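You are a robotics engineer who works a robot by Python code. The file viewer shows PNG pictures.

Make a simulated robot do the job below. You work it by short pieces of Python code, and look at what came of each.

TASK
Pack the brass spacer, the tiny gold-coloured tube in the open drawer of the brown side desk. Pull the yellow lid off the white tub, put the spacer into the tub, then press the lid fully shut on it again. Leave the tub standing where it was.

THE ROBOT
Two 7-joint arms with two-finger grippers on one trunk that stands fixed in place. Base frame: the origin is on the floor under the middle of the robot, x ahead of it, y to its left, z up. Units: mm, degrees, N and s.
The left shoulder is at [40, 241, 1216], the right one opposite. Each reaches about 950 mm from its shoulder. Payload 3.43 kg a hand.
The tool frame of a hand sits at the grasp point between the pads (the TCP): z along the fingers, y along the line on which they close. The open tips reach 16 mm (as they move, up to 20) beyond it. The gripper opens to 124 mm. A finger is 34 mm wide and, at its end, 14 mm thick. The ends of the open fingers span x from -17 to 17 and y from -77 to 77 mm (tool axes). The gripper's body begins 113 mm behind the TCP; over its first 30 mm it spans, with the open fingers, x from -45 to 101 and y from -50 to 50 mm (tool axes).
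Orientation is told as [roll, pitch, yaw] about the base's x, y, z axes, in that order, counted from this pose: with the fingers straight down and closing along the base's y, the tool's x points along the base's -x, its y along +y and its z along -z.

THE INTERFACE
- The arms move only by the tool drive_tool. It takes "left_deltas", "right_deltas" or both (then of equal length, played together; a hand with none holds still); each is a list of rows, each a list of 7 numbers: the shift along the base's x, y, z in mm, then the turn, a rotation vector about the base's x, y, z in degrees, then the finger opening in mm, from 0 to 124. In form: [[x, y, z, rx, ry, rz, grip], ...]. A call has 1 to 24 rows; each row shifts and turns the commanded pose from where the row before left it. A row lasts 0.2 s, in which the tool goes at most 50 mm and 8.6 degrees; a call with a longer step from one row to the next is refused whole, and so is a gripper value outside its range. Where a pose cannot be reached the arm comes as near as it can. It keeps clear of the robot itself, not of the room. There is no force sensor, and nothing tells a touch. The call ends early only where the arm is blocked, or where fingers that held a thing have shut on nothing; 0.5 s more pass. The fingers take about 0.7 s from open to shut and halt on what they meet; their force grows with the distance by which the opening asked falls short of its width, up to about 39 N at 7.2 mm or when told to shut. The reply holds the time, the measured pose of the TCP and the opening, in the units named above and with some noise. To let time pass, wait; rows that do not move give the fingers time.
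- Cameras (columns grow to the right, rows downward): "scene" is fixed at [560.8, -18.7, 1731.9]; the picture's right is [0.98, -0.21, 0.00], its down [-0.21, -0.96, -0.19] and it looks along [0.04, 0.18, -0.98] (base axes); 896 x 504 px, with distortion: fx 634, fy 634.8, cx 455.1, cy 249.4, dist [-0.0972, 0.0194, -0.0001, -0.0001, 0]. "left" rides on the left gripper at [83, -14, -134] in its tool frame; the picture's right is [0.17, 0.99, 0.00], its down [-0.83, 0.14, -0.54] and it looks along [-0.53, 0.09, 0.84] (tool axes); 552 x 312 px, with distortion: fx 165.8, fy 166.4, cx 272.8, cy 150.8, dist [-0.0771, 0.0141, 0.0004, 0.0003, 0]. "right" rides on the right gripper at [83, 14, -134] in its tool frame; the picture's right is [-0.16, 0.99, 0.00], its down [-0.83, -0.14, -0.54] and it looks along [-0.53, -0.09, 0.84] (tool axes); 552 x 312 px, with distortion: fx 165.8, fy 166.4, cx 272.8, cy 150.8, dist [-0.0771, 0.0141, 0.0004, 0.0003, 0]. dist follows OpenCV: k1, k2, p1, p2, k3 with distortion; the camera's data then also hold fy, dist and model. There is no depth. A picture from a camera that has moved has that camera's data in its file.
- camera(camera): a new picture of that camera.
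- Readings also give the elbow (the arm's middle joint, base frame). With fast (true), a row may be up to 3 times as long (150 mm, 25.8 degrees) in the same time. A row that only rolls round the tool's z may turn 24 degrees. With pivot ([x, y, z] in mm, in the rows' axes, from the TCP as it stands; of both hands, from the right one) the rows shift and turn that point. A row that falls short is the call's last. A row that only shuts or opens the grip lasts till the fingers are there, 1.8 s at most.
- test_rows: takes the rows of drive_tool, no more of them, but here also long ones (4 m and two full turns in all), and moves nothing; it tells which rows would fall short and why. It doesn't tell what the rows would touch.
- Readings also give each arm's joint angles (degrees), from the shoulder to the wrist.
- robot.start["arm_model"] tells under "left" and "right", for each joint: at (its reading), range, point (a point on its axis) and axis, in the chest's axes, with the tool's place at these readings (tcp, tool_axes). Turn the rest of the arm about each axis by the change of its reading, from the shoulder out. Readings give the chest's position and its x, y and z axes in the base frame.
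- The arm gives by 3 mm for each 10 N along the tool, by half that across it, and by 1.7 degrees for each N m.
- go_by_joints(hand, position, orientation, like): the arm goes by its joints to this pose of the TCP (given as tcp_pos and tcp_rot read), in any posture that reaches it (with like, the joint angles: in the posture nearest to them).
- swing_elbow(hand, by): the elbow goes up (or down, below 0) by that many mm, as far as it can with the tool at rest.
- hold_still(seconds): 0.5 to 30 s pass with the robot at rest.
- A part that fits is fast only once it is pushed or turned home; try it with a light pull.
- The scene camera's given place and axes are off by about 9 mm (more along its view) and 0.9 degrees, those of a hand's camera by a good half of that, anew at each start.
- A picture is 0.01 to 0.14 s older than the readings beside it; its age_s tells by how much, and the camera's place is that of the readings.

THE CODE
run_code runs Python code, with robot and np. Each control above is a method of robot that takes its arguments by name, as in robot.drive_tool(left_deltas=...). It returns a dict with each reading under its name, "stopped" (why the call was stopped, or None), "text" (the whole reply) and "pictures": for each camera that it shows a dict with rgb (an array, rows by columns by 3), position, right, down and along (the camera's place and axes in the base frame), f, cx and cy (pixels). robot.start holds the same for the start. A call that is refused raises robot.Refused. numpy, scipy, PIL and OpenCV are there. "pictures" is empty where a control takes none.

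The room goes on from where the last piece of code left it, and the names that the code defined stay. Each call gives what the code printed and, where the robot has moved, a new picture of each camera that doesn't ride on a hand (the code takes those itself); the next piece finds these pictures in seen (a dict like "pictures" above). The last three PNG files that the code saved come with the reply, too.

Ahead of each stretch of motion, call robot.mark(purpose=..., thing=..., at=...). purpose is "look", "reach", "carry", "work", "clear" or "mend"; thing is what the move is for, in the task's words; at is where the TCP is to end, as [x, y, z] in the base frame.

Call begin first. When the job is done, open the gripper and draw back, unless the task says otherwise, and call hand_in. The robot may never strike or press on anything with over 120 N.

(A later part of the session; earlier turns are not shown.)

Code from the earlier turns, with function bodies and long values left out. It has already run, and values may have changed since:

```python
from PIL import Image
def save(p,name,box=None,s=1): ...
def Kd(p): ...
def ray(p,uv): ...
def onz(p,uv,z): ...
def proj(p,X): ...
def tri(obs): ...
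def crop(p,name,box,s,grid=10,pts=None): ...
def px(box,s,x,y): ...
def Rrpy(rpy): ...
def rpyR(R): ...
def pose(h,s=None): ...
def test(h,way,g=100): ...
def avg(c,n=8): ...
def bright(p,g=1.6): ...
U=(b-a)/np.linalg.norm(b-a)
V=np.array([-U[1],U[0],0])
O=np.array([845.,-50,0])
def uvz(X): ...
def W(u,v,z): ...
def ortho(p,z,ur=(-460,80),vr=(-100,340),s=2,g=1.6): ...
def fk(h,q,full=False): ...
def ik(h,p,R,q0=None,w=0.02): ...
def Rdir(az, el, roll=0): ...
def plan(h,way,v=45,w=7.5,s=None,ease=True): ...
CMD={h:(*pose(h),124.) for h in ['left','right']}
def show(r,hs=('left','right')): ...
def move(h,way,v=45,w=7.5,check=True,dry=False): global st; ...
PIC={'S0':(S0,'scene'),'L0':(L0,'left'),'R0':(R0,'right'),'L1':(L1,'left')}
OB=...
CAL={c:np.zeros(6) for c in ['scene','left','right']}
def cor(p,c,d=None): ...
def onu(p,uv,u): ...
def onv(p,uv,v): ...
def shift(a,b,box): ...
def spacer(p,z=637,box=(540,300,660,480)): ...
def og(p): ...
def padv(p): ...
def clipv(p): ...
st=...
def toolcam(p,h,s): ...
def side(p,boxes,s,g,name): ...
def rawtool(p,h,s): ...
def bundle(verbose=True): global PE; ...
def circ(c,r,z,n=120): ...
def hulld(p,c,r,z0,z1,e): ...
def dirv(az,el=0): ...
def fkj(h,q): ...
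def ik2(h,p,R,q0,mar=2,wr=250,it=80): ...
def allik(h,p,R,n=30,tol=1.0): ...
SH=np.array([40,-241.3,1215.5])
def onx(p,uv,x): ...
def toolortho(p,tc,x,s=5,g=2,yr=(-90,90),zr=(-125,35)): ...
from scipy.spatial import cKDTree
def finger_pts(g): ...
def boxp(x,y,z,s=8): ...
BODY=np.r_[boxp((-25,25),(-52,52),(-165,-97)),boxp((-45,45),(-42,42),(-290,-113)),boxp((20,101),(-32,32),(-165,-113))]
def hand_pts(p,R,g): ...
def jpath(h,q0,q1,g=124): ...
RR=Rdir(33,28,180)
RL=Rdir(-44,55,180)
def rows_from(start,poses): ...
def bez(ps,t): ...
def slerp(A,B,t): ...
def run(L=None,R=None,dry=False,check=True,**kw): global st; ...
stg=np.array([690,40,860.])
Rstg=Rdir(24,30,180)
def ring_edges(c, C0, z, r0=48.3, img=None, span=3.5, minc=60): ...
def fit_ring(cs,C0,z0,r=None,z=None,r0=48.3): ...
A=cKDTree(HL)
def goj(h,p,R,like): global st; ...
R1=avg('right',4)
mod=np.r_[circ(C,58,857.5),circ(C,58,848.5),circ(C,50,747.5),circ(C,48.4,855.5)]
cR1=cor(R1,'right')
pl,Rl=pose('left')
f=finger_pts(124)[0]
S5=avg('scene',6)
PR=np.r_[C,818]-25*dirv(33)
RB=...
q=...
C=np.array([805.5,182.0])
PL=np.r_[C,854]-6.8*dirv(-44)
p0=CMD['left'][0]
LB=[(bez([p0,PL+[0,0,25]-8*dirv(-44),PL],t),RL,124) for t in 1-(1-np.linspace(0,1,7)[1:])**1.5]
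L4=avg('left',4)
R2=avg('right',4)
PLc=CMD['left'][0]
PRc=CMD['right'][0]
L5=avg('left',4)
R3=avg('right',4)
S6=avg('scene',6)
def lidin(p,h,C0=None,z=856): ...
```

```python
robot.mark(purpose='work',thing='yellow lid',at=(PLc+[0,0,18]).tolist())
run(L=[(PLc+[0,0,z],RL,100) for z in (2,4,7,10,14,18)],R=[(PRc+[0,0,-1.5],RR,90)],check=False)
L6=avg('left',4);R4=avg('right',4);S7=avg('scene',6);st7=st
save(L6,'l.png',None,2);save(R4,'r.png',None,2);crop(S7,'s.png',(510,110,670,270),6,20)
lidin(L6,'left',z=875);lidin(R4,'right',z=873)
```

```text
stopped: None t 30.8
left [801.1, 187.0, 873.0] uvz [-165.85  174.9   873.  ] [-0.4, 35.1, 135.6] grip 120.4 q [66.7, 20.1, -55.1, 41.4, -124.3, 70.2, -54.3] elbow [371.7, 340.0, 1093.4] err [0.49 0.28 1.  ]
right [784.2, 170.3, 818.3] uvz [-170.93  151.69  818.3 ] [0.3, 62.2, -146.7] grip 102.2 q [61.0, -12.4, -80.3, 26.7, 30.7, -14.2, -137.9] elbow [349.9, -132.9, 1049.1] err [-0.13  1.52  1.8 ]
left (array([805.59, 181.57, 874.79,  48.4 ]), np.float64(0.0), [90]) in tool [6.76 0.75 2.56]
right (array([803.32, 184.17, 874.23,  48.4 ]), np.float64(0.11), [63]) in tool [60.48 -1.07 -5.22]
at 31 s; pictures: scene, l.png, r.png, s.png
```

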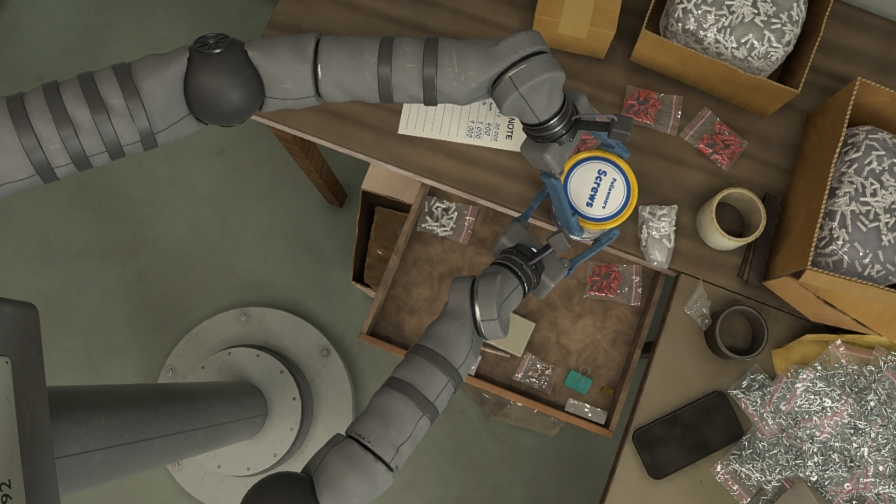

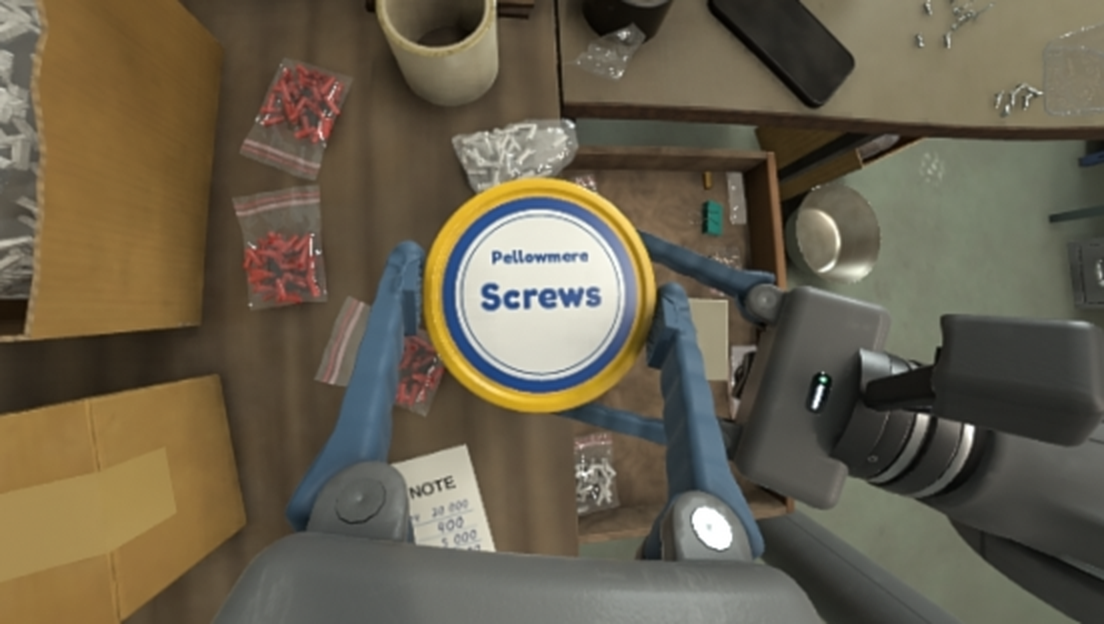

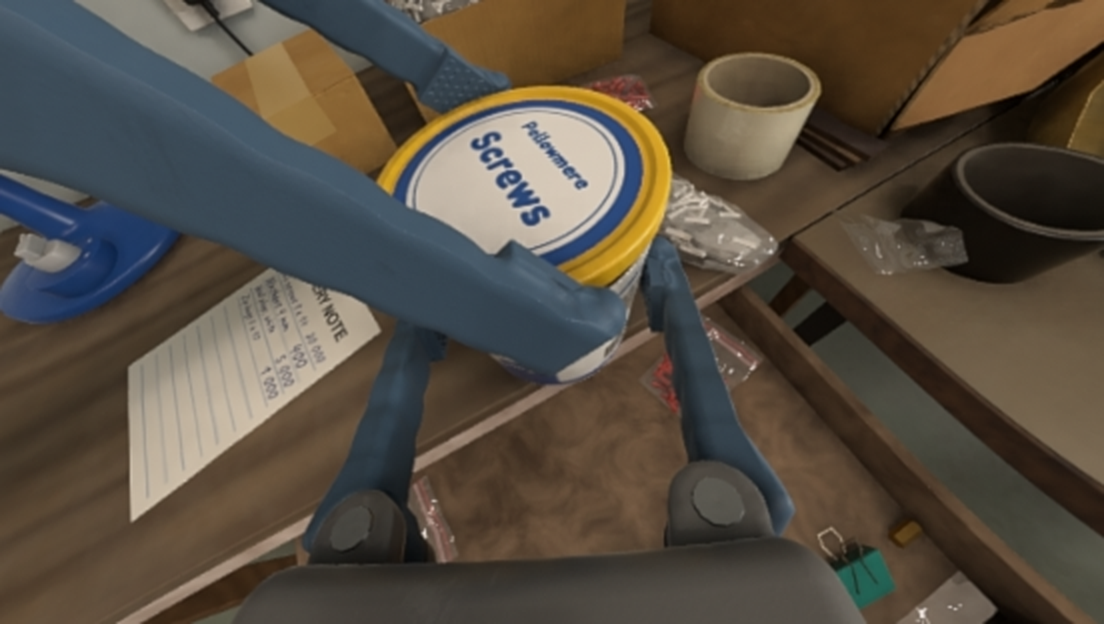

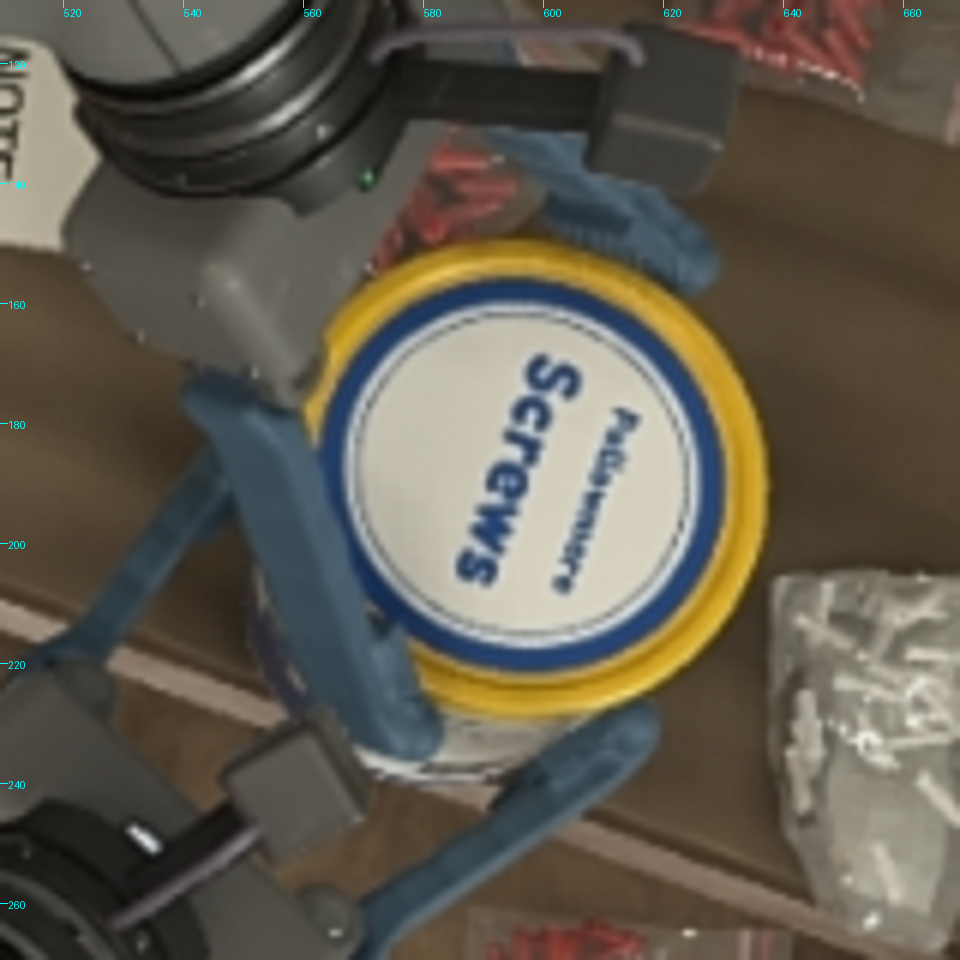

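```python
park=np.r_[C,905]+130*dirv(118);p0=CMD['left'][0]
LB=[(bez([p0,p0+[0,0,40],park],t),RL,100) for t in [.1,.25,.42,.58,.73,.86,.95,1]]
look=W(-35,-95,715);Rlook=Rdir(9.5,40,180);p1=CMD['right'][0]
RB=[(PRc,RR,90),(PRc,RR,124),(PRc,RR,124),(PRc-3*dirv(33),RR,124)]+[(bez([PRc-3*dirv(33),PRc-110*dirv(33),W(-120,-60,830),W(-45,-105,760),look],t),slerp(RR,Rlook,np.clip((t-.1)/.8,0,1)),124 if t<.45 else 26) for t in np.linspace(0,1,15)[1:]]
q=np.array(st['right_joint angles'])
for p,R,g in RB[3:]:
    q,e=ik2('right',p,R,q);H=hand_pts(p,R,g);m=H[:,2]<858;Hu=(H-O)@U;print(uvz(p),q.round(),round(e,2),'gap',(np.linalg.norm(H[m,:2]-C,axis=1)-55).min().round(1),'umax',Hu.max().round(),'zmin',H[:,2].min().round())
run(L=LB,R=RB,dry=True)
```

```text
[-171.22  147.75  818.  ] [  60.  -11.  -79.   30.   28.  -16. -136.] 0.01 gap 9.6 umax -95.0 zmin 798.0
[-179.65  119.56  818.24] [  56.   -3.  -74.   47.   21.  -26. -129.] 0.0 gap 18.6 umax -103.0 zmin 798.0
[-180.96   91.26  818.46] [  53.    3.  -72.   58.   19.  -32. -126.] 0.0 gap 27.5 umax -105.0 zmin 799.0
[-176.42   63.45  818.03] [  50.    7.  -70.   65.   20.  -38. -124.] 0.01 gap 37.1 umax -101.0 zmin 798.0
[-167.24   36.67  816.45] [  49.   10.  -69.   70.   20.  -42. -122.] 0.0 gap 48.4 umax -92.0 zmin 796.0
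[-154.55   11.39  813.33] [  48.   13.  -68.   74.   21.  -45. -121.] 0.0 gap 61.9 umax -81.0 zmin 793.0
[-139.41  -11.94  808.41] [  47.   16.  -67.   76.   22.  -47. -120.] 0.0 gap 77.1 umax -66.0 zmin 788.0
[-122.83  -32.95  801.56] [  46.   18.  -66.   76.   23.  -48. -119.] 0.0 gap 121.3 umax -89.0 zmin 780.0
[-105.73  -51.32  792.78] [  46.   19.  -66.   76.   24.  -48. -119.] 0.0 gap 142.2 umax -72.0 zmin 771.0
[-88.95 -66.79 782.19] [  46.   20.  -65.   74.   24.  -48. -118.] 0.0 gap 161.2 umax -55.0 zmin 760.0
[-73.29 -79.14 770.03] [  46.   20.  -65.   72.   24.  -47. -118.] 0.0 gap 177.8 umax -40.0 zmin 748.0
[-59.46 -88.21 756.67] [  46.   20.  -65.   69.   24.  -46. -118.] 0.0 gap 191.3 umax -26.0 zmin 734.0
[-48.1  -93.9  742.61] [  46.   18.  -65.   65.   24.  -46. -118.] 0.0 gap 201.2 umax -15.0 zmin 721.0
[-39.78 -96.16 728.47] [  46.   17.  -65.   60.   23.  -44. -118.] 0.0 gap 206.9 umax -7.0 zmin 706.0
[-35. -95. 715.] [  47.   15.  -65.   56.   22.  -40. -119.] 0.0 gap 208.0 umax -2.0 zmin 693.0
18 rows {'left_deltas': (np.float64(25.5), np.float64(0.0)), 'right_deltas': (np.float64(29.4), np.float64(2.4))} every row is in reach
at 31 s; pictures: scene
```

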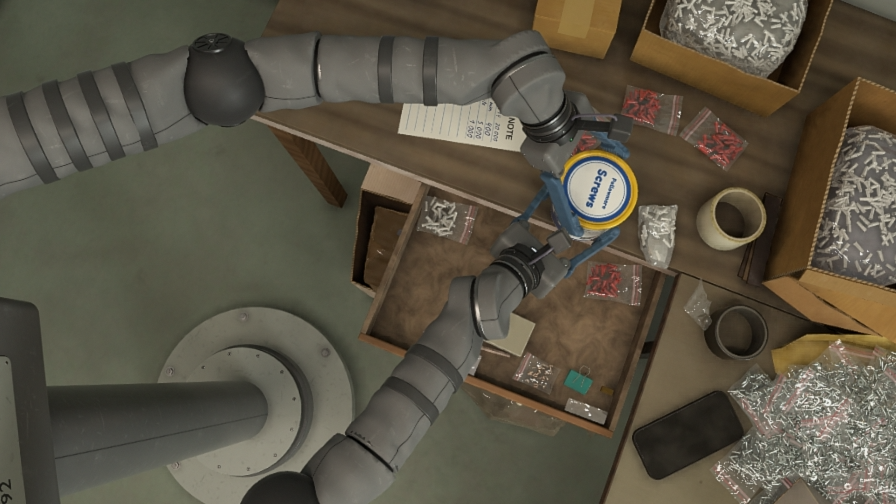

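```python
robot.mark(purpose='carry',thing='yellow lid',at=park.tolist())
run(L=LB,R=[(PRc,RR,90),(PRc,RR,90),(PRc,RR,124)])
R5=avg('right',4);st8=st
assert st['right_grip_width']>120
robot.mark(purpose='reach',thing='brass spacer',at=W(-12,-81,654).tolist())
run(R=RB[4:])
R6=avg('right',8);S8=avg('scene',8);L7=avg('left',6);st9=st
save(bright(R6,1.4),'r.png',None,2);save(L7,'l.png',None,2);save(R5,'r0.png',None,2)
```

```text
stopped: None t 33.0
left [744.3, 297.7, 905.0] uvz [-273.76  236.83  905.  ] [-0.4, 35.1, 135.6] grip 120.4 q [61.5, 38.6, -51.8, 61.8, -122.1, 77.1, -54.9] elbow [315.6, 448.2, 1088.1] err [-0.17  0.92  0.  ]
right [785.6, 169.0, 817.8] uvz [-169.05  151.36  817.8 ] [0.2, 62.1, -146.7] grip 123.6 q [61.2, -12.7, -80.9, 26.0, 31.7, -13.7, -138.5] elbow [350.2, -131.2, 1050.1] err [ 1.27  0.22 -0.2 ]
stopped: None t 36.4
right [762.8, -110.5, 714.9] uvz [-36.01 -95.5  714.9 ] [-0.1, 50.3, -170.5] grip 25.9 q [45.9, 15.5, -64.4, 56.5, 21.2, -40.1, -118.8] elbow [308.1, -311.2, 975.2] err [-1.12  0.13 -0.1 ]
at 36 s; pictures: scene, r.png, l.png, r0.png
```

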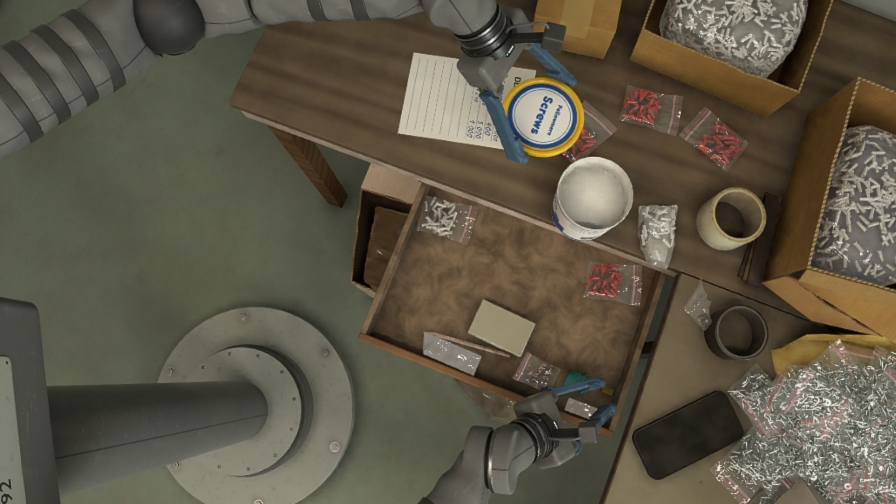

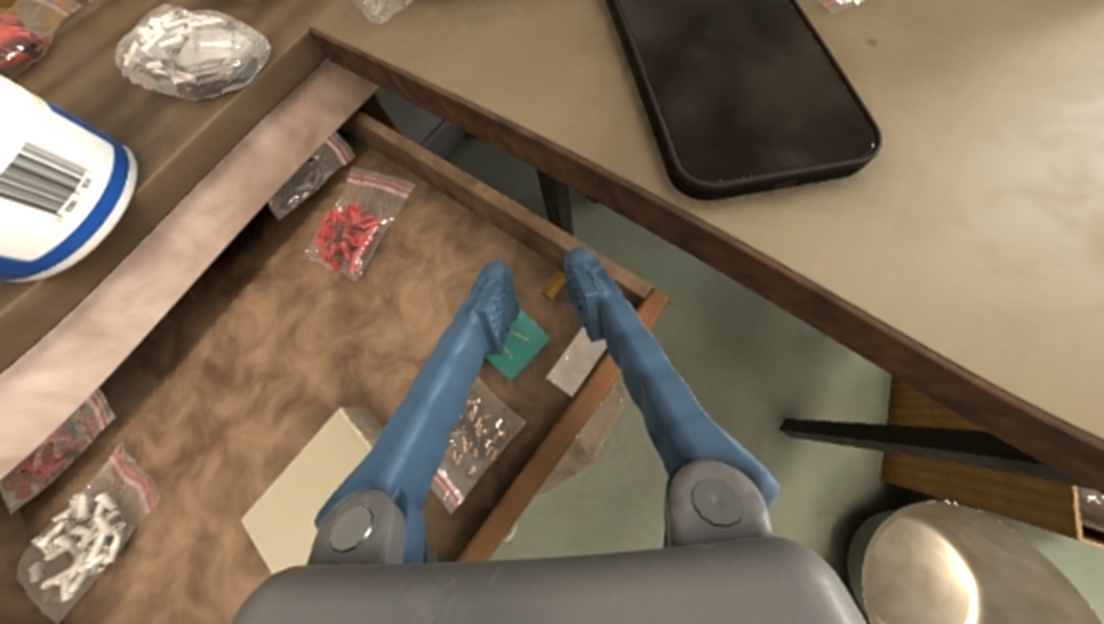

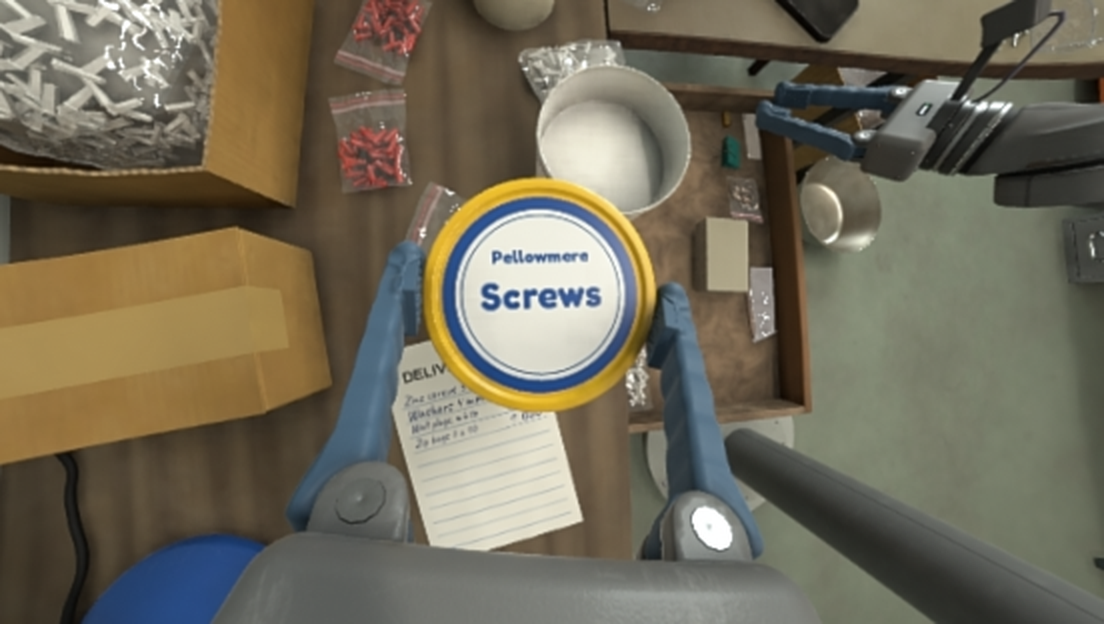

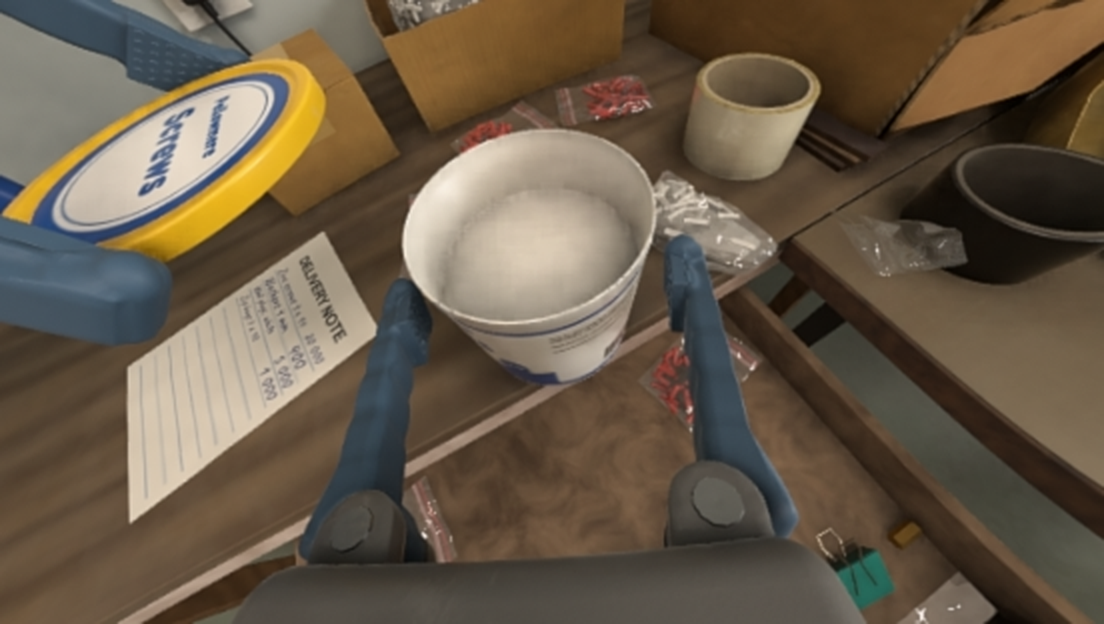

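```python
crop(bright(R6,2.0),'a.png',(230,110,350,215),10,10)
crop(bright(R5,2.0),'b.png',(395,235,535,312),9,10)
A=side(L7,[(345,35,415,115)],8,2.0,'');B=side(L4,[(340,60,410,140)],8,2.0,'');D=side(R1,[(325,140,415,215)],6,2.0,'');E=side(S5,[(550,360,640,435)],6,2.0,'')
im=np.zeros((640+450,1120,3),np.uint8);im[:640,:560]=A;im[:640,560:]=B;im[640:,:540]=D;im[640:,560:1100]=E;Image.fromarray(im).save('c.png')
import os;os.remove('/tmp/t.png')
```

```text
at 36 s; pictures: a.png, b.png, c.png
```

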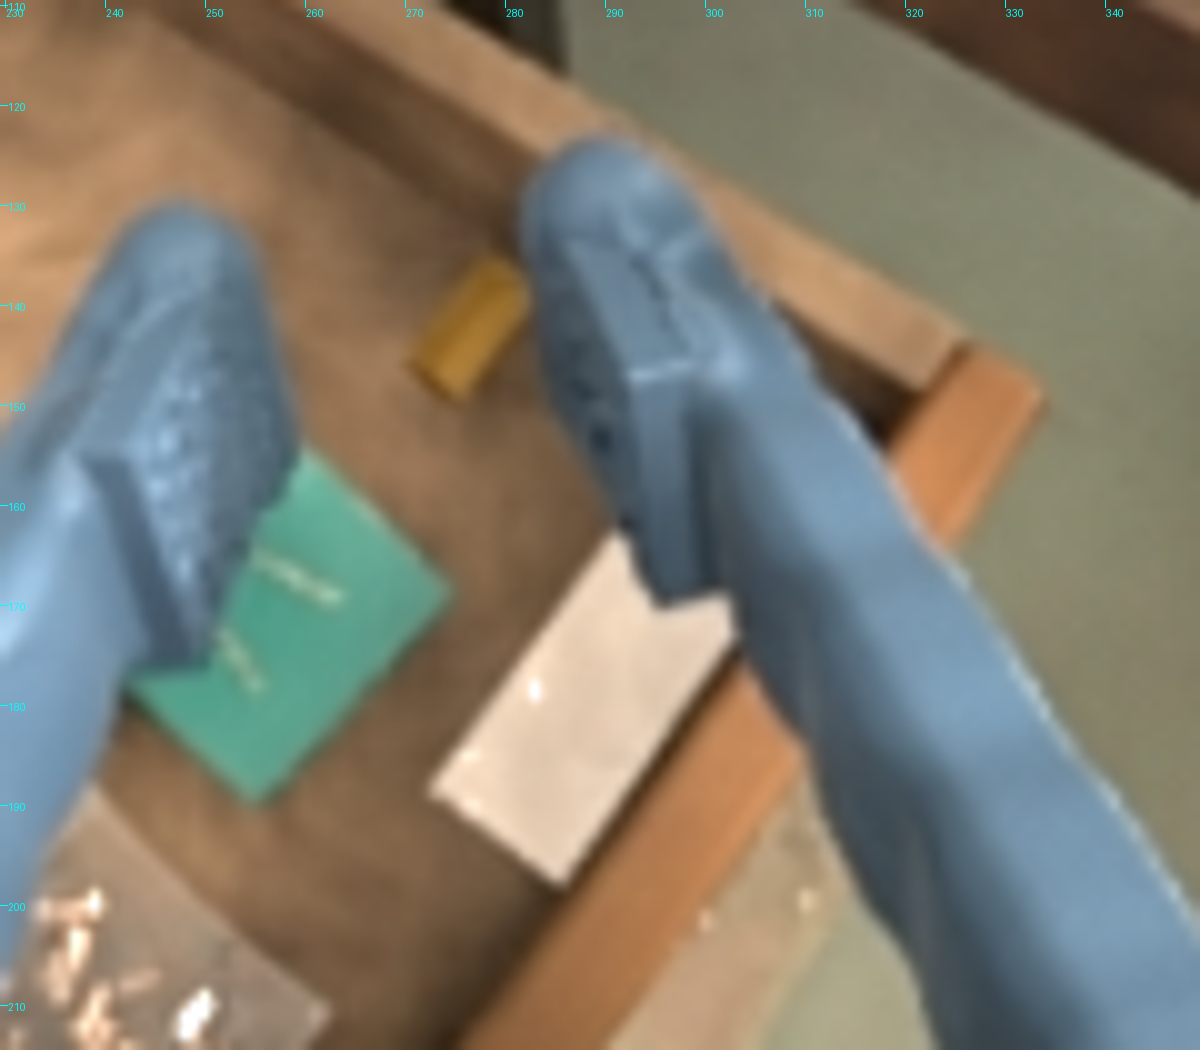

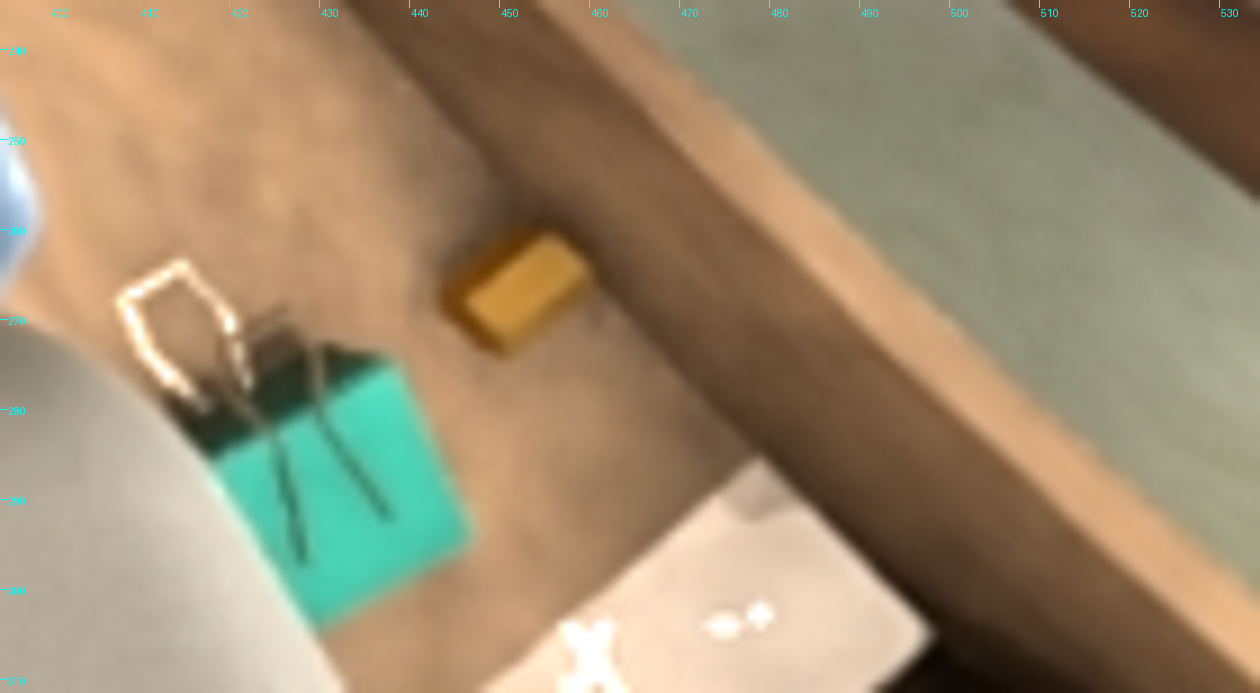

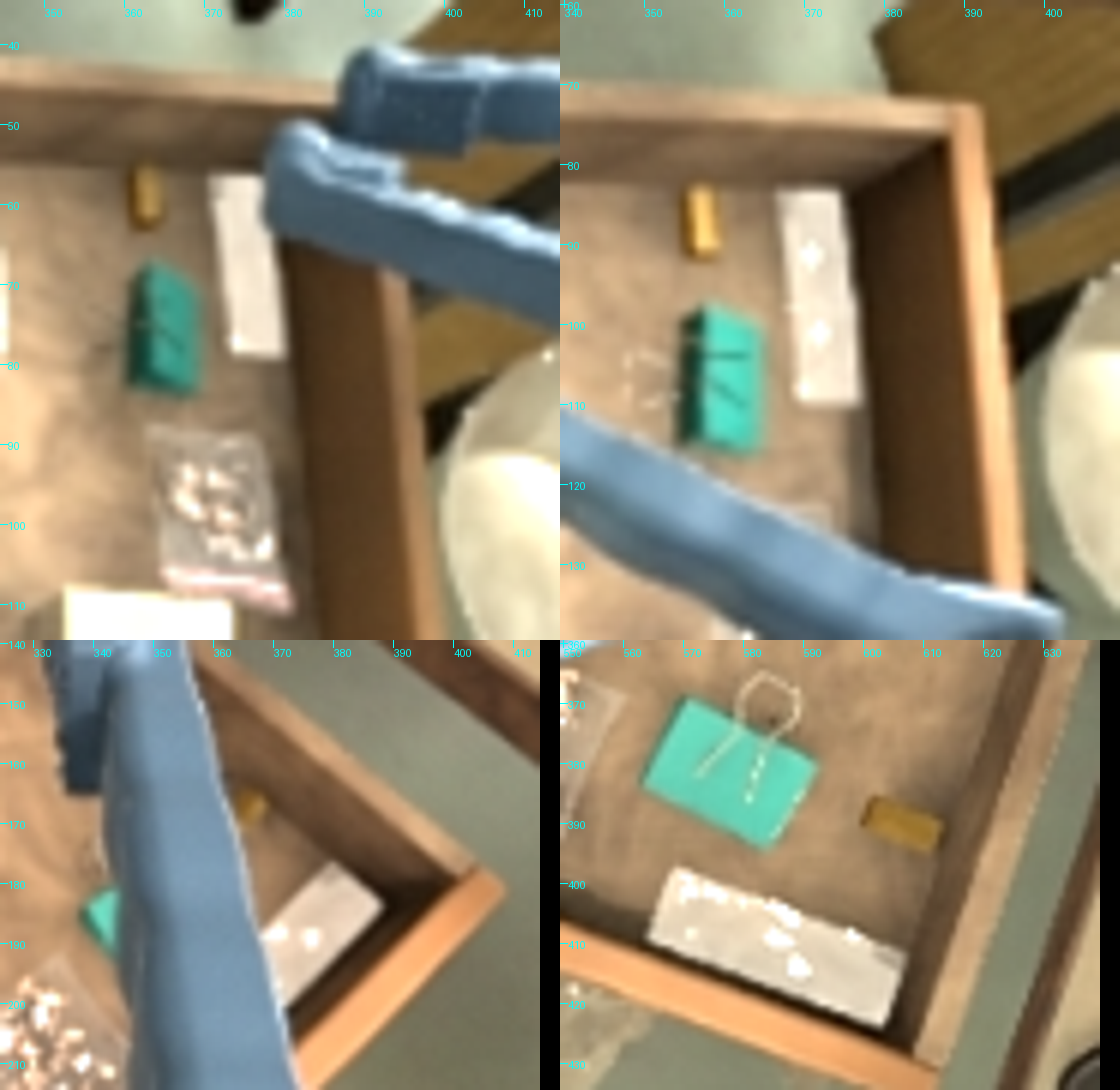

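```python
PIC.update({'R6':(R6,'right'),'R5':(R5,'right'),'R1':(R1,'right'),'L7':(L7,'left'),'L4':(L4,'left')})
r6=lambda x,y:px((230,110),10,x,y);r5=lambda x,y:px((395,235),9,x,y);l7=lambda x,y:px((345,35),8,x,y);l4=lambda x,y:px((340,60),8,x-560,y);r1=lambda x,y:px((325,140),6,x,y-640);s5=lambda x,y:px((550,360),6,x-560,y-640)
OB.update({
'sp2':{'R6':r6(473,329),'R5':r5(517,292),'L7':l7(146,197),'L4':l4(702,222),'S0':s5(903,823)},
'fA':{'R6':r6(425,793),'L7':l7(228,357),'L4':l4(797,405),'S0':s5(675,865)},
'fB':{'R6':r6(562,889),'L7':l7(288,359),'L4':l4(862,405),'S0':s5(647,937)},
'fC':{'R5':r5(761,454),'L7':l7(207,173),'L4':l4(777,188),'S0':s5(908,953),'R1':r1(332,861)},
'fD':{'R5':r5(938,633),'L4':l4(840,188),'S0':s5(882,1028),'R1':r1(386,906)},
'cFR':{'R6':r6(455,592),'R5':r5(474,545),'L4':l4(763,322),'S0':s5(770,852)},
'cFL':{'R6':r6(256,808),'L4':l4(762,455),'S0':s5(640,784)},
'cBR':{'R5':r5(393,358),'L4':l4(710,301),'S0':s5(819,766),'L7':l7(153,259)},
'drRi':{'R6':r6(931,395),'L4':l4(948,133),'R1':r1(452,886),'S0':s5(911,1064)},
'drRo':{'R6':r6(1049,395),'L4':l4(982,102),'R1':r1(508,887)},
})
h2=lambda x,y:(x/2-.5,y/2-.5)
OB['p1'].update({'R5':h2(131,523),'R1':h2(188,402),'L7':h2(582,521)});OB['p2'].update({'R5':h2(128,367),'R1':h2(153,317)});OB['p3'].update({'R5':h2(324,231),'R1':px((125,0),8,185,792)});OB['p4'].update({'R1':px((125,0),8,402,1008)})
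X=bundle();print(PE)
print({n:{k:(proj(cor(*PIC[k],CAL[PIC[k][1]]+PE.get(k,0)),X[n])[0]-uv).round(1).tolist() for k,uv in OB[n].items()} for n in ['sp2','fA','drRi','p1','p3']})
print(np.linalg.norm(X['sp2']-SH))
```

```text
scene [-2.68  0.62 -4.81  0.   -0.18  0.56]
left [ 1.65 -2.22 -6.09  0.07  0.32 -0.08]
right [ 1.84  0.88 -2.66 -0.01  0.19  0.12]
tool pts [[  13.71   38.76 -106.87]
 [  12.36   56.71  -23.15]
 [   9.49   65.05    8.42]] cost 62.111057981552975 196
p1 [543.89 378.   746.37] [-485.58  195.08  746.37]
p2 [598.97 516.57 746.64] [-514.82  341.31  746.64]
p3 [795.49 437.99 746.87] [-307.2   382.38  746.87]
p4 [739.88 299.43 746.77] [-278.42  235.88  746.77]
spacer [837.86 -47.85 638.38] [ -7.16  -2.08 638.38]
clip [798.1 -17.  637.1] [-57.31   2.15 637.1 ]
padBR [746.39  94.32 660.79] [-161.28   67.38  660.79]
padBL [669.82 153.91 660.63] [-257.95   75.67  660.63]
padFL [632.13 105.57 660.71] [-263.25   14.6   660.71]
padFR [708.39  46.68 660.71] [-167.22    6.72  660.71]
film1 [558.13 124.3  633.93] [-335.52   -9.97  633.93]
film2 [646.04  61.91 633.42] [-227.82  -14.45  633.42]
film3 [549.32  86.72 633.92] [-322.45  -46.29  633.92]
film4 [626.39  33.45 633.77] [-228.81  -49.01  633.77]
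penend [693.29  50.31 639.27] [-181.87    1.55  639.27]
lock [688.48 -28.58 667.84] [-142.96  -67.25  667.84]
drL [449.66 131.8  675.54] [-430.59  -62.73  675.54]
drLi [464.63 138.1  674.73] [-421.46  -49.3   674.73]
lid [805.8  183.22 854.94] [-159.85  174.29  854.94]
sp2 [ 796.98 -109.17  638.83] [ -8.07 -75.78 638.83]
fA [ 731.1  -105.37  632.06] [ -65.39 -108.45  632.06]
fB [ 718.57 -124.27  633.66] [ -65.62 -131.13  633.66]
fC [ 791.22 -145.46  632.7 ] [   6.86 -109.35  632.7 ]
fD [ 778.93 -164.1   632.88] [   6.7  -131.68  632.88]
cFR [ 758.42 -108.31  635.48] [-40.88 -96.05 635.48]
cFL [727.   -81.77 635.66] [-81.68 -90.89 635.66]
cBR [776.42 -87.47 647.55] [-37.12 -68.76 647.55]
drRi [ 776.11 -168.85  672.75] [   6.92 -137.2   672.75]
drRo [ 776.38 -181.68  676.74] [  14.13 -147.82  676.74]
{'L0': array([ 0.04, -0.04, -0.02,  0.03,  0.02, -0.07]), 'R0': array([ 0.25,  0.01,  0.41, -0.01, -0.03, -0.04]), 'L1': array([ 0.34,  0.03, -0.24,  0.05,  0.04,  0.04]), 'L2': array([ 0.94, -0.23, -0.23,  0.07,  0.09,  0.03]), 'R6': array([ 0.51, -0.5 , -0.08,  0.07,  0.07, -0.  ]), 'R5': array([ 0.1 , -0.03, -0.03,  0.  , -0.04, -0.07]), 'R1': array([ 0.04,  0.05, -1.56, -0.06, -0.04, -0.05]), 'L7': array([ 0.16,  0.12,  0.36, -0.07, -0.  ,  0.04]), 'L4': array([ 0.07,  0.43,  0.26, -0.14, -0.01,  0.09])}
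{'sp2': {'R6': [0.0, -0.1], 'R5': [0.1, -0.1], 'L7': [-0.1, 0.2], 'L4': [0.1, 0.1], 'S0': [-0.2, 0.1]}, 'fA': {'R6': [0.3, -0.3], 'L7': [0.1, 0.0], 'L4': [0.1, -0.1], 'S0': [-0.6, -0.4]}, 'drRi': {'R6': [0.1, 0.6], 'L4': [-0.3, 0.0], 'R1': [1.0, -0.4], 'S0': [0.1, -0.6]}, 'p1': {'S0': [-0.2, 0.3], 'L0': [0.0, 0.5], 'R0': [-0.3, 0.2], 'L1': [0.2, 0.1], 'R5': [0.0, -0.1], 'R1': [-0.4, 0.0], 'L7': [0.1, -0.1]}, 'p3': {'S0': [0.2, -0.3], 'L0': [0.3, -0.3], 'R0': [0.0, 0.0], 'L1': [-0.6, -0.3], 'R5': [-0.0, 0.1], 'R1': [-0.1, 0.1]}}
960.7408293995711
at 36 s; pictures: none, as the robot has not moved
```

```python
c6=cor(R6,'right',CAL['right']+PE['R6'])
ortho(c6,638.2,ur=(-110,30),vr=(-160,-30),s=8,g=2).save('a.png')
ortho(c6,674.5,ur=(-110,30),vr=(-160,-30),s=8,g=2).save('b.png')
def fib(n):
    i=np.arange(n)+.5;z=1-2*i/n;a=np.pi*(1+5**.5)*i;return np.c_[np.sqrt(1-z*z)*np.cos(a),np.sqrt(1-z*z)*np.sin(a),z]
SPH=fib(300)
def finger_pts(g):
    piv=np.array([38.5,-107.]);out=[]
    for z in np.arange(-107,10,1.5):
        yi=np.interp(z,[-107,-85,-25,-24,7.5],[30,40,60,56.2,64.3]);yo=np.interp(z,[-107,-85,-25,7.5],[50,53,70,77]);w=np.interp(z,[-107,-24,10],[12.5,13,14])
        for x in np.linspace(-w,w,9):
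            for y in np.linspace(yi,yo,4): out.append([x,y,z])
    for x in np.linspace(-12,12,7): out+=list(np.array([x,70,9.5])+SPH*[5,7,7])
    out=np.array(out);c=np.array([70,9.5])-piv;r=np.linalg.norm(c)
    a=np.arcsin((g/2+7+g/124-piv[0])/r)-np.arctan2(c[0],c[1]);M=np.array([[np.cos(a),np.sin(a)],[-np.sin(a),np.cos(a)]])
    out[:,1:]=(out[:,1:]-piv)@M.T+piv;return out,M@c+piv
def UV(H): return np.c_[(H-O)@U,(H-O)@V,H[:,2]]
def sdbox(Q,lo,hi):
    d=np.maximum(np.array(lo)-Q,Q-np.array(hi));return np.linalg.norm(np.maximum(d,0),axis=1)+np.minimum(d.max(1),0)
def sdcyl(Q,c,ang=0,r=5,hl=10):
    a=np.array([np.cos(np.radians(ang)),np.sin(np.radians(ang)),0]);d=Q-c;t=d@a;d=np.c_[np.abs(t)-hl,np.linalg.norm(d-t[:,None]*a,axis=1)-r];return np.linalg.norm(np.maximum(d,0),axis=1)+np.minimum(d.max(1),0)
FL=633.;SP=np.array([-8.1,-75.8,638.]);CLP=[uvz(X[k]) for k in ('cFR','cFL','cBR')]
def clip_pts(CLP):
    a,b,c=CLP;return np.array([a+s*(b-a)+t*(c-a) for s in np.linspace(0,1,30) for t in np.linspace(0,1,20)]+[a+s*(b-a)+t*(c-a)+[0,0,1] for s in np.linspace(.28,.7,8) for t in np.linspace(1,1.6,10)])
def clear(p,R,g,sp=None,ang=0,clp=None):
    f=finger_pts(g)[0];sp=SP if sp is None else sp;o={}
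    QR=UV(f@R.T+p);QL=UV((f*[1,-1,1])@R.T+p);Q=np.r_[QR,QL,UV(BODY@R.T+p)]
    o['floorLR']=(QL[:,2].min()-FL,QR[:,2].min()-FL);o['front']=sdbox(Q,(-430,-148.5,620),(17,-135.3,675)).min();o['side']=sdbox(Q,(6.9,-148,620),(17,200,675)).min()
    o['table']=sdbox(Q,(15,-900,720),(600,140,748)).min();o['clip']=cKDTree(clip_pts(clp or CLP)).query(Q)[0].min()
    dl,dr=sdcyl(QL,sp,ang),sdcyl(QR,sp,ang);o['spLR']=(dl.min(),dr.min());o['atL']=QL[dl.argmin()]-sp;o['atR']=QR[dr.argmin()]-sp;o['wrist']=np.linalg.norm(p-245*R[:,2]-SH)
    return {k:np.round(v,1).tolist() for k,v in o.items()}
def lowL(R,g):
    H=(finger_pts(g)[0]*[1,-1,1])@R.T;m=H[:,2]<H[:,2].min()+.4;return np.r_[H[m,:2].mean(0),H[:,2].min()]
for roll in [170,160,150,135]:
    R=Rdir(9.5,40,roll);p=W(-15,-75.8,643)-lowL(R,0);print(roll,uvz(p),clear(p,R,0),ik2('right',p,R,st['right_joint angles'])[0].round())
pl,Rl=pose('left',st8);f=finger_pts(120.4)[0]
crop(bright(R5,1.5),'c.png',(0,100,110,185),10,10,pts=proj(cor(R5,'right'),f@Rl.T+pl))
```

```text
170 [-11.93 -80.2  665.  ] {'floorLR': [10.0, 11.8], 'front': 12.7, 'side': -3.1, 'table': 27.7, 'clip': 10.7, 'spLR': [0.0, 4.8], 'atL': [-7.5, -0.1, 5.0], 'atR': [3.5, -5.8, 7.9], 'wrist': 696.4} [  52.    3.  -74.   24.   24.  -19. -135.]
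160 [-12.7  -78.41 665.59] {'floorLR': [10.0, 13.7], 'front': 18.6, 'side': -1.1, 'table': 26.8, 'clip': 10.5, 'spLR': [0.0, 5.6], 'atL': [-6.2, 0.3, 5.0], 'atR': [3.8, -5.5, 9.1], 'wrist': 696.6} [  53.    3.  -79.   24.   25.  -18. -141.]
150 [-14.2  -76.65 665.94] {'floorLR': [10.0, 15.4], 'front': 17.8, 'side': 2.1, 'table': 27.7, 'clip': 10.4, 'spLR': [0.0, 6.5], 'atL': [-7.1, 0.3, 5.0], 'atR': [4.3, -4.5, 10.6], 'wrist': 696.5} [  54.    3.  -83.   24.   25.  -18. -147.]
135 [-15.8  -73.7  665.87] {'floorLR': [10.0, 17.6], 'front': 11.7, 'side': 2.8, 'table': 30.7, 'clip': 10.8, 'spLR': [0.0, 7.8], 'atL': [-6.7, 0.3, 5.0], 'atR': [5.6, -1.9, 12.7], 'wrist': 697.3} [  55.    2.  -91.   23.   27.  -17. -157.]
at 36 s; pictures: a.png, b.png, c.png
```

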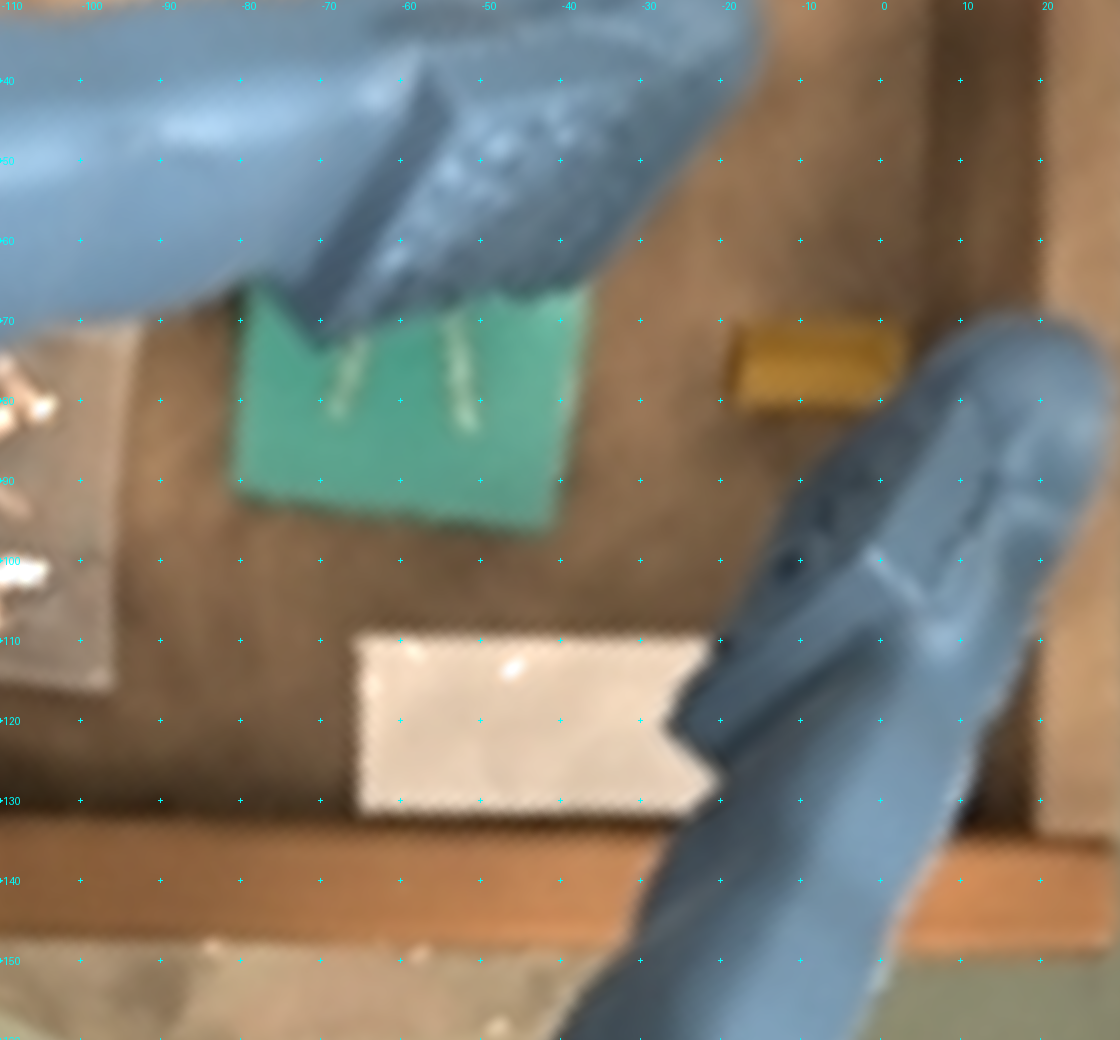

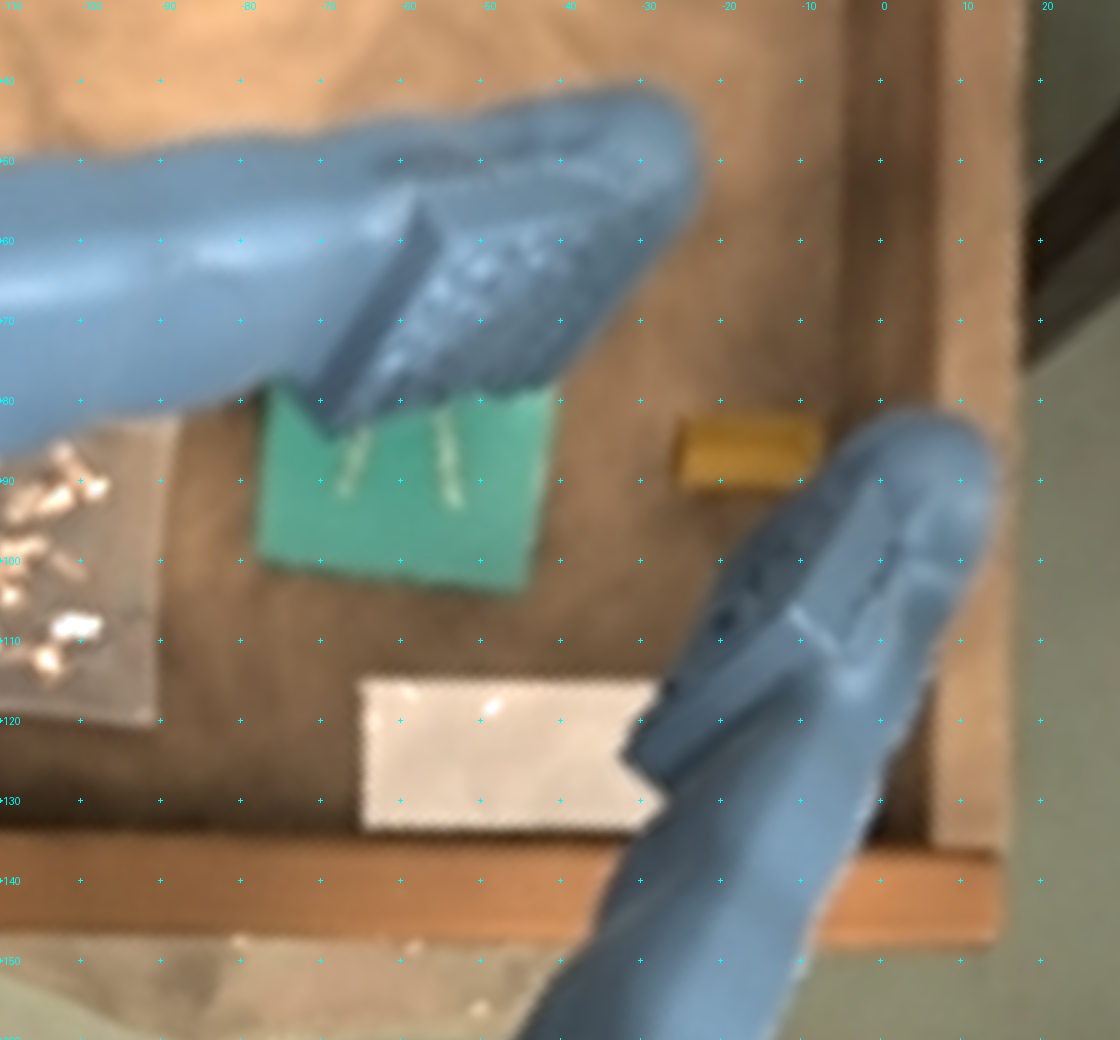

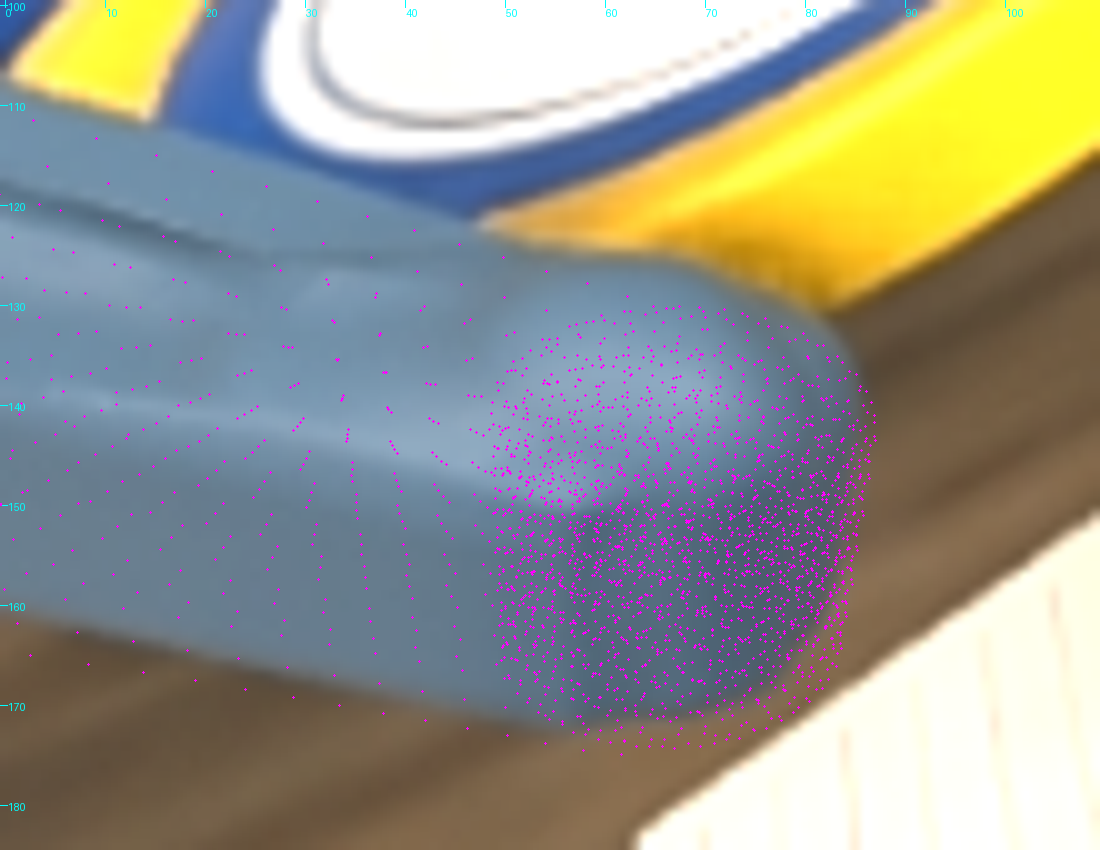

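```python
for az,el,roll in [(9.5,36,150),(14,36,150),(9.5,36,140),(9.5,40,120),(9.5,42,110),(6,40,110),(9.5,40,100),(9.5,33,155)]:
    R=Rdir(az,el,roll);p=W(-14,-75.8,643)-lowL(R,0);q,e=ik2('right',p,R,[53,3,-80,24,25,-18,-150]);print(az,el,roll,uvz(p),clear(p,R,0),q.round(),round(e,1))
print()
for su,az,el in [(-28,-2,40),(-30,-4,40),(-34,-6,41),(-30,0,44)]:
    R=Rdir(az,el,180);c=finger_pts(10)[1];p=W(su,-75.8,0)-R@np.array([-12,0,c[1]]);p[2]=FL+1-lowL(R,10)[2]
    for g in (24,):print(su,az,el,uvz(p),clear(p,R,g,np.array([su,-75.8,638]),0,[c_+[-20,0,0] for c_ in CLP]),ik2('right',p,R,[53,3,-80,24,25,-18,-140])[0].round())
```

```text
9.5 36 150 [-13.68 -77.25 665.88] {'floorLR': [10.0, 15.6], 'front': 9.7, 'side': 1.8, 'table': 29.5, 'clip': 10.3, 'spLR': [0.0, 6.7], 'atL': [-6.9, 0.0, 5.0], 'atR': [5.7, -4.3, 10.9], 'wrist': 695.6} [  51.    3.  -74.   25.    4.  -16. -137.] 0.0
14 36 150 [-13.57 -77.22 665.88] {'floorLR': [10.0, 15.6], 'front': 9.7, 'side': 2.2, 'table': 27.9, 'clip': 11.1, 'spLR': [0.0, 6.4], 'atL': [-6.9, -0.0, 5.0], 'atR': [6.0, -3.3, 10.9], 'wrist': 696.2} [  52.    4.  -78.   25.   13.  -11. -148.] 0.0
9.5 36 140 [-14.98 -75.66 665.94] {'floorLR': [10.0, 17.3], 'front': 6.3, 'side': 2.4, 'table': 31.3, 'clip': 10.6, 'spLR': [0.0, 7.8], 'atL': [-5.8, 0.5, 5.0], 'atR': [4.8, -3.3, 12.4], 'wrist': 695.7} [  51.    3.  -78.   25.    4.  -16. -144.] 0.0
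9.5 40 120 [-17.64 -71.34 665.15] {'floorLR': [10.0, 19.4], 'front': 8.4, 'side': 2.7, 'table': 32.2, 'clip': 8.7, 'spLR': [0.1, 9.4], 'atL': [-6.2, -0.1, 5.1], 'atR': [4.9, 0.3, 14.4], 'wrist': 697.9} [  56.    2.  -95.   22.   28.  -16. -170.] 0.0
9.5 42 110 [-19.57 -69.98 664.15] {'floorLR': [10.0, 19.8], 'front': 11.4, 'side': 3.9, 'table': 32.2, 'clip': 6.4, 'spLR': [0.0, 9.9], 'atL': [-6.2, 0.4, 5.0], 'atR': [4.2, 1.9, 14.8], 'wrist': 699.2} [  62.   -2. -129.   20.   51.  -12. -170.] 0.0
6 40 110 [-19.3  -69.64 664.23] {'floorLR': [10.0, 20.2], 'front': 7.6, 'side': 3.8, 'table': 34.6, 'clip': 6.3, 'spLR': [0.1, 10.3], 'atL': [-5.7, -0.3, 5.1], 'atR': [4.5, 1.6, 15.2], 'wrist': 699.1} [  57.   -1. -100.   20.   27.  -19. -170.] 0.0
9.5 40 100 [-21.99 -69.18 662.94] {'floorLR': [10.0, 20.6], 'front': 7.8, 'side': 6.0, 'table': 36.0, 'clip': 2.9, 'spLR': [0.0, 11.0], 'atL': [-5.5, 0.5, 5.0], 'atR': [1.8, 3.7, 15.6], 'wrist': 697.9} [  60.   -0. -118.   22.   31.  -14. -170.] 0.0
9.5 33 155 [-13.58 -78.86 665.7 ] {'floorLR': [10.0, 15.0], 'front': 3.7, 'side': 1.2, 'table': 31.2, 'clip': 9.8, 'spLR': [0.0, 6.5], 'atL': [-5.7, -0.1, 5.0], 'atR': [5.5, -4.9, 10.4], 'wrist': 695.3} [  47.    3.  -64.   26.  -13.  -14. -128.] 0.0

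-28 -2 40 [-28.45 -76.07 656.  ] {'floorLR': [0.1, 0.1], 'front': 4.2, 'side': 4.5, 'table': 51.5, 'clip': 5.4, 'spLR': [5.4, 3.7], 'atL': [-7.8, 10.2, 1.7], 'atR': [11.5, -7.9, 2.7], 'wrist': 699.2} [ 52.  -8. -71.  10.   4. -23. -99.]
-30 -4 40 [-30.46 -76.06 656.  ] {'floorLR': [0.1, 0.1], 'front': 4.8, 'side': 6.8, 'table': 53.9, 'clip': 4.0, 'spLR': [5.6, 3.9], 'atL': [-7.5, 10.5, 1.7], 'atR': [11.2, -8.3, 2.7], 'wrist': 699.8} [ 52.  -9. -72.  10.   3. -25. -96.]
-34 -6 41 [-34.22 -75.91 656.04] {'floorLR': [0.1, 0.1], 'front': 6.2, 'side': 10.9, 'table': 57.1, 'clip': 1.9, 'spLR': [5.9, 4.2], 'atL': [-7.1, 10.7, 1.8], 'atR': [11.0, -8.7, 2.6], 'wrist': 700.1} [ 53.  -9. -72.  10.   6. -28. -95.]
-30 0 44 [-29.5  -75.47 656.11] {'floorLR': [0.0, 0.0], 'front': 6.8, 'side': 5.3, 'table': 49.1, 'clip': 5.5, 'spLR': [5.1, 3.4], 'atL': [-8.4, 10.1, 0.7], 'atR': [10.8, -8.1, 1.8], 'wrist': 699.4} [  52.   -3.  -71.   20.   19.  -29. -112.]
at 36 s; pictures: none, as the robot has not moved
```

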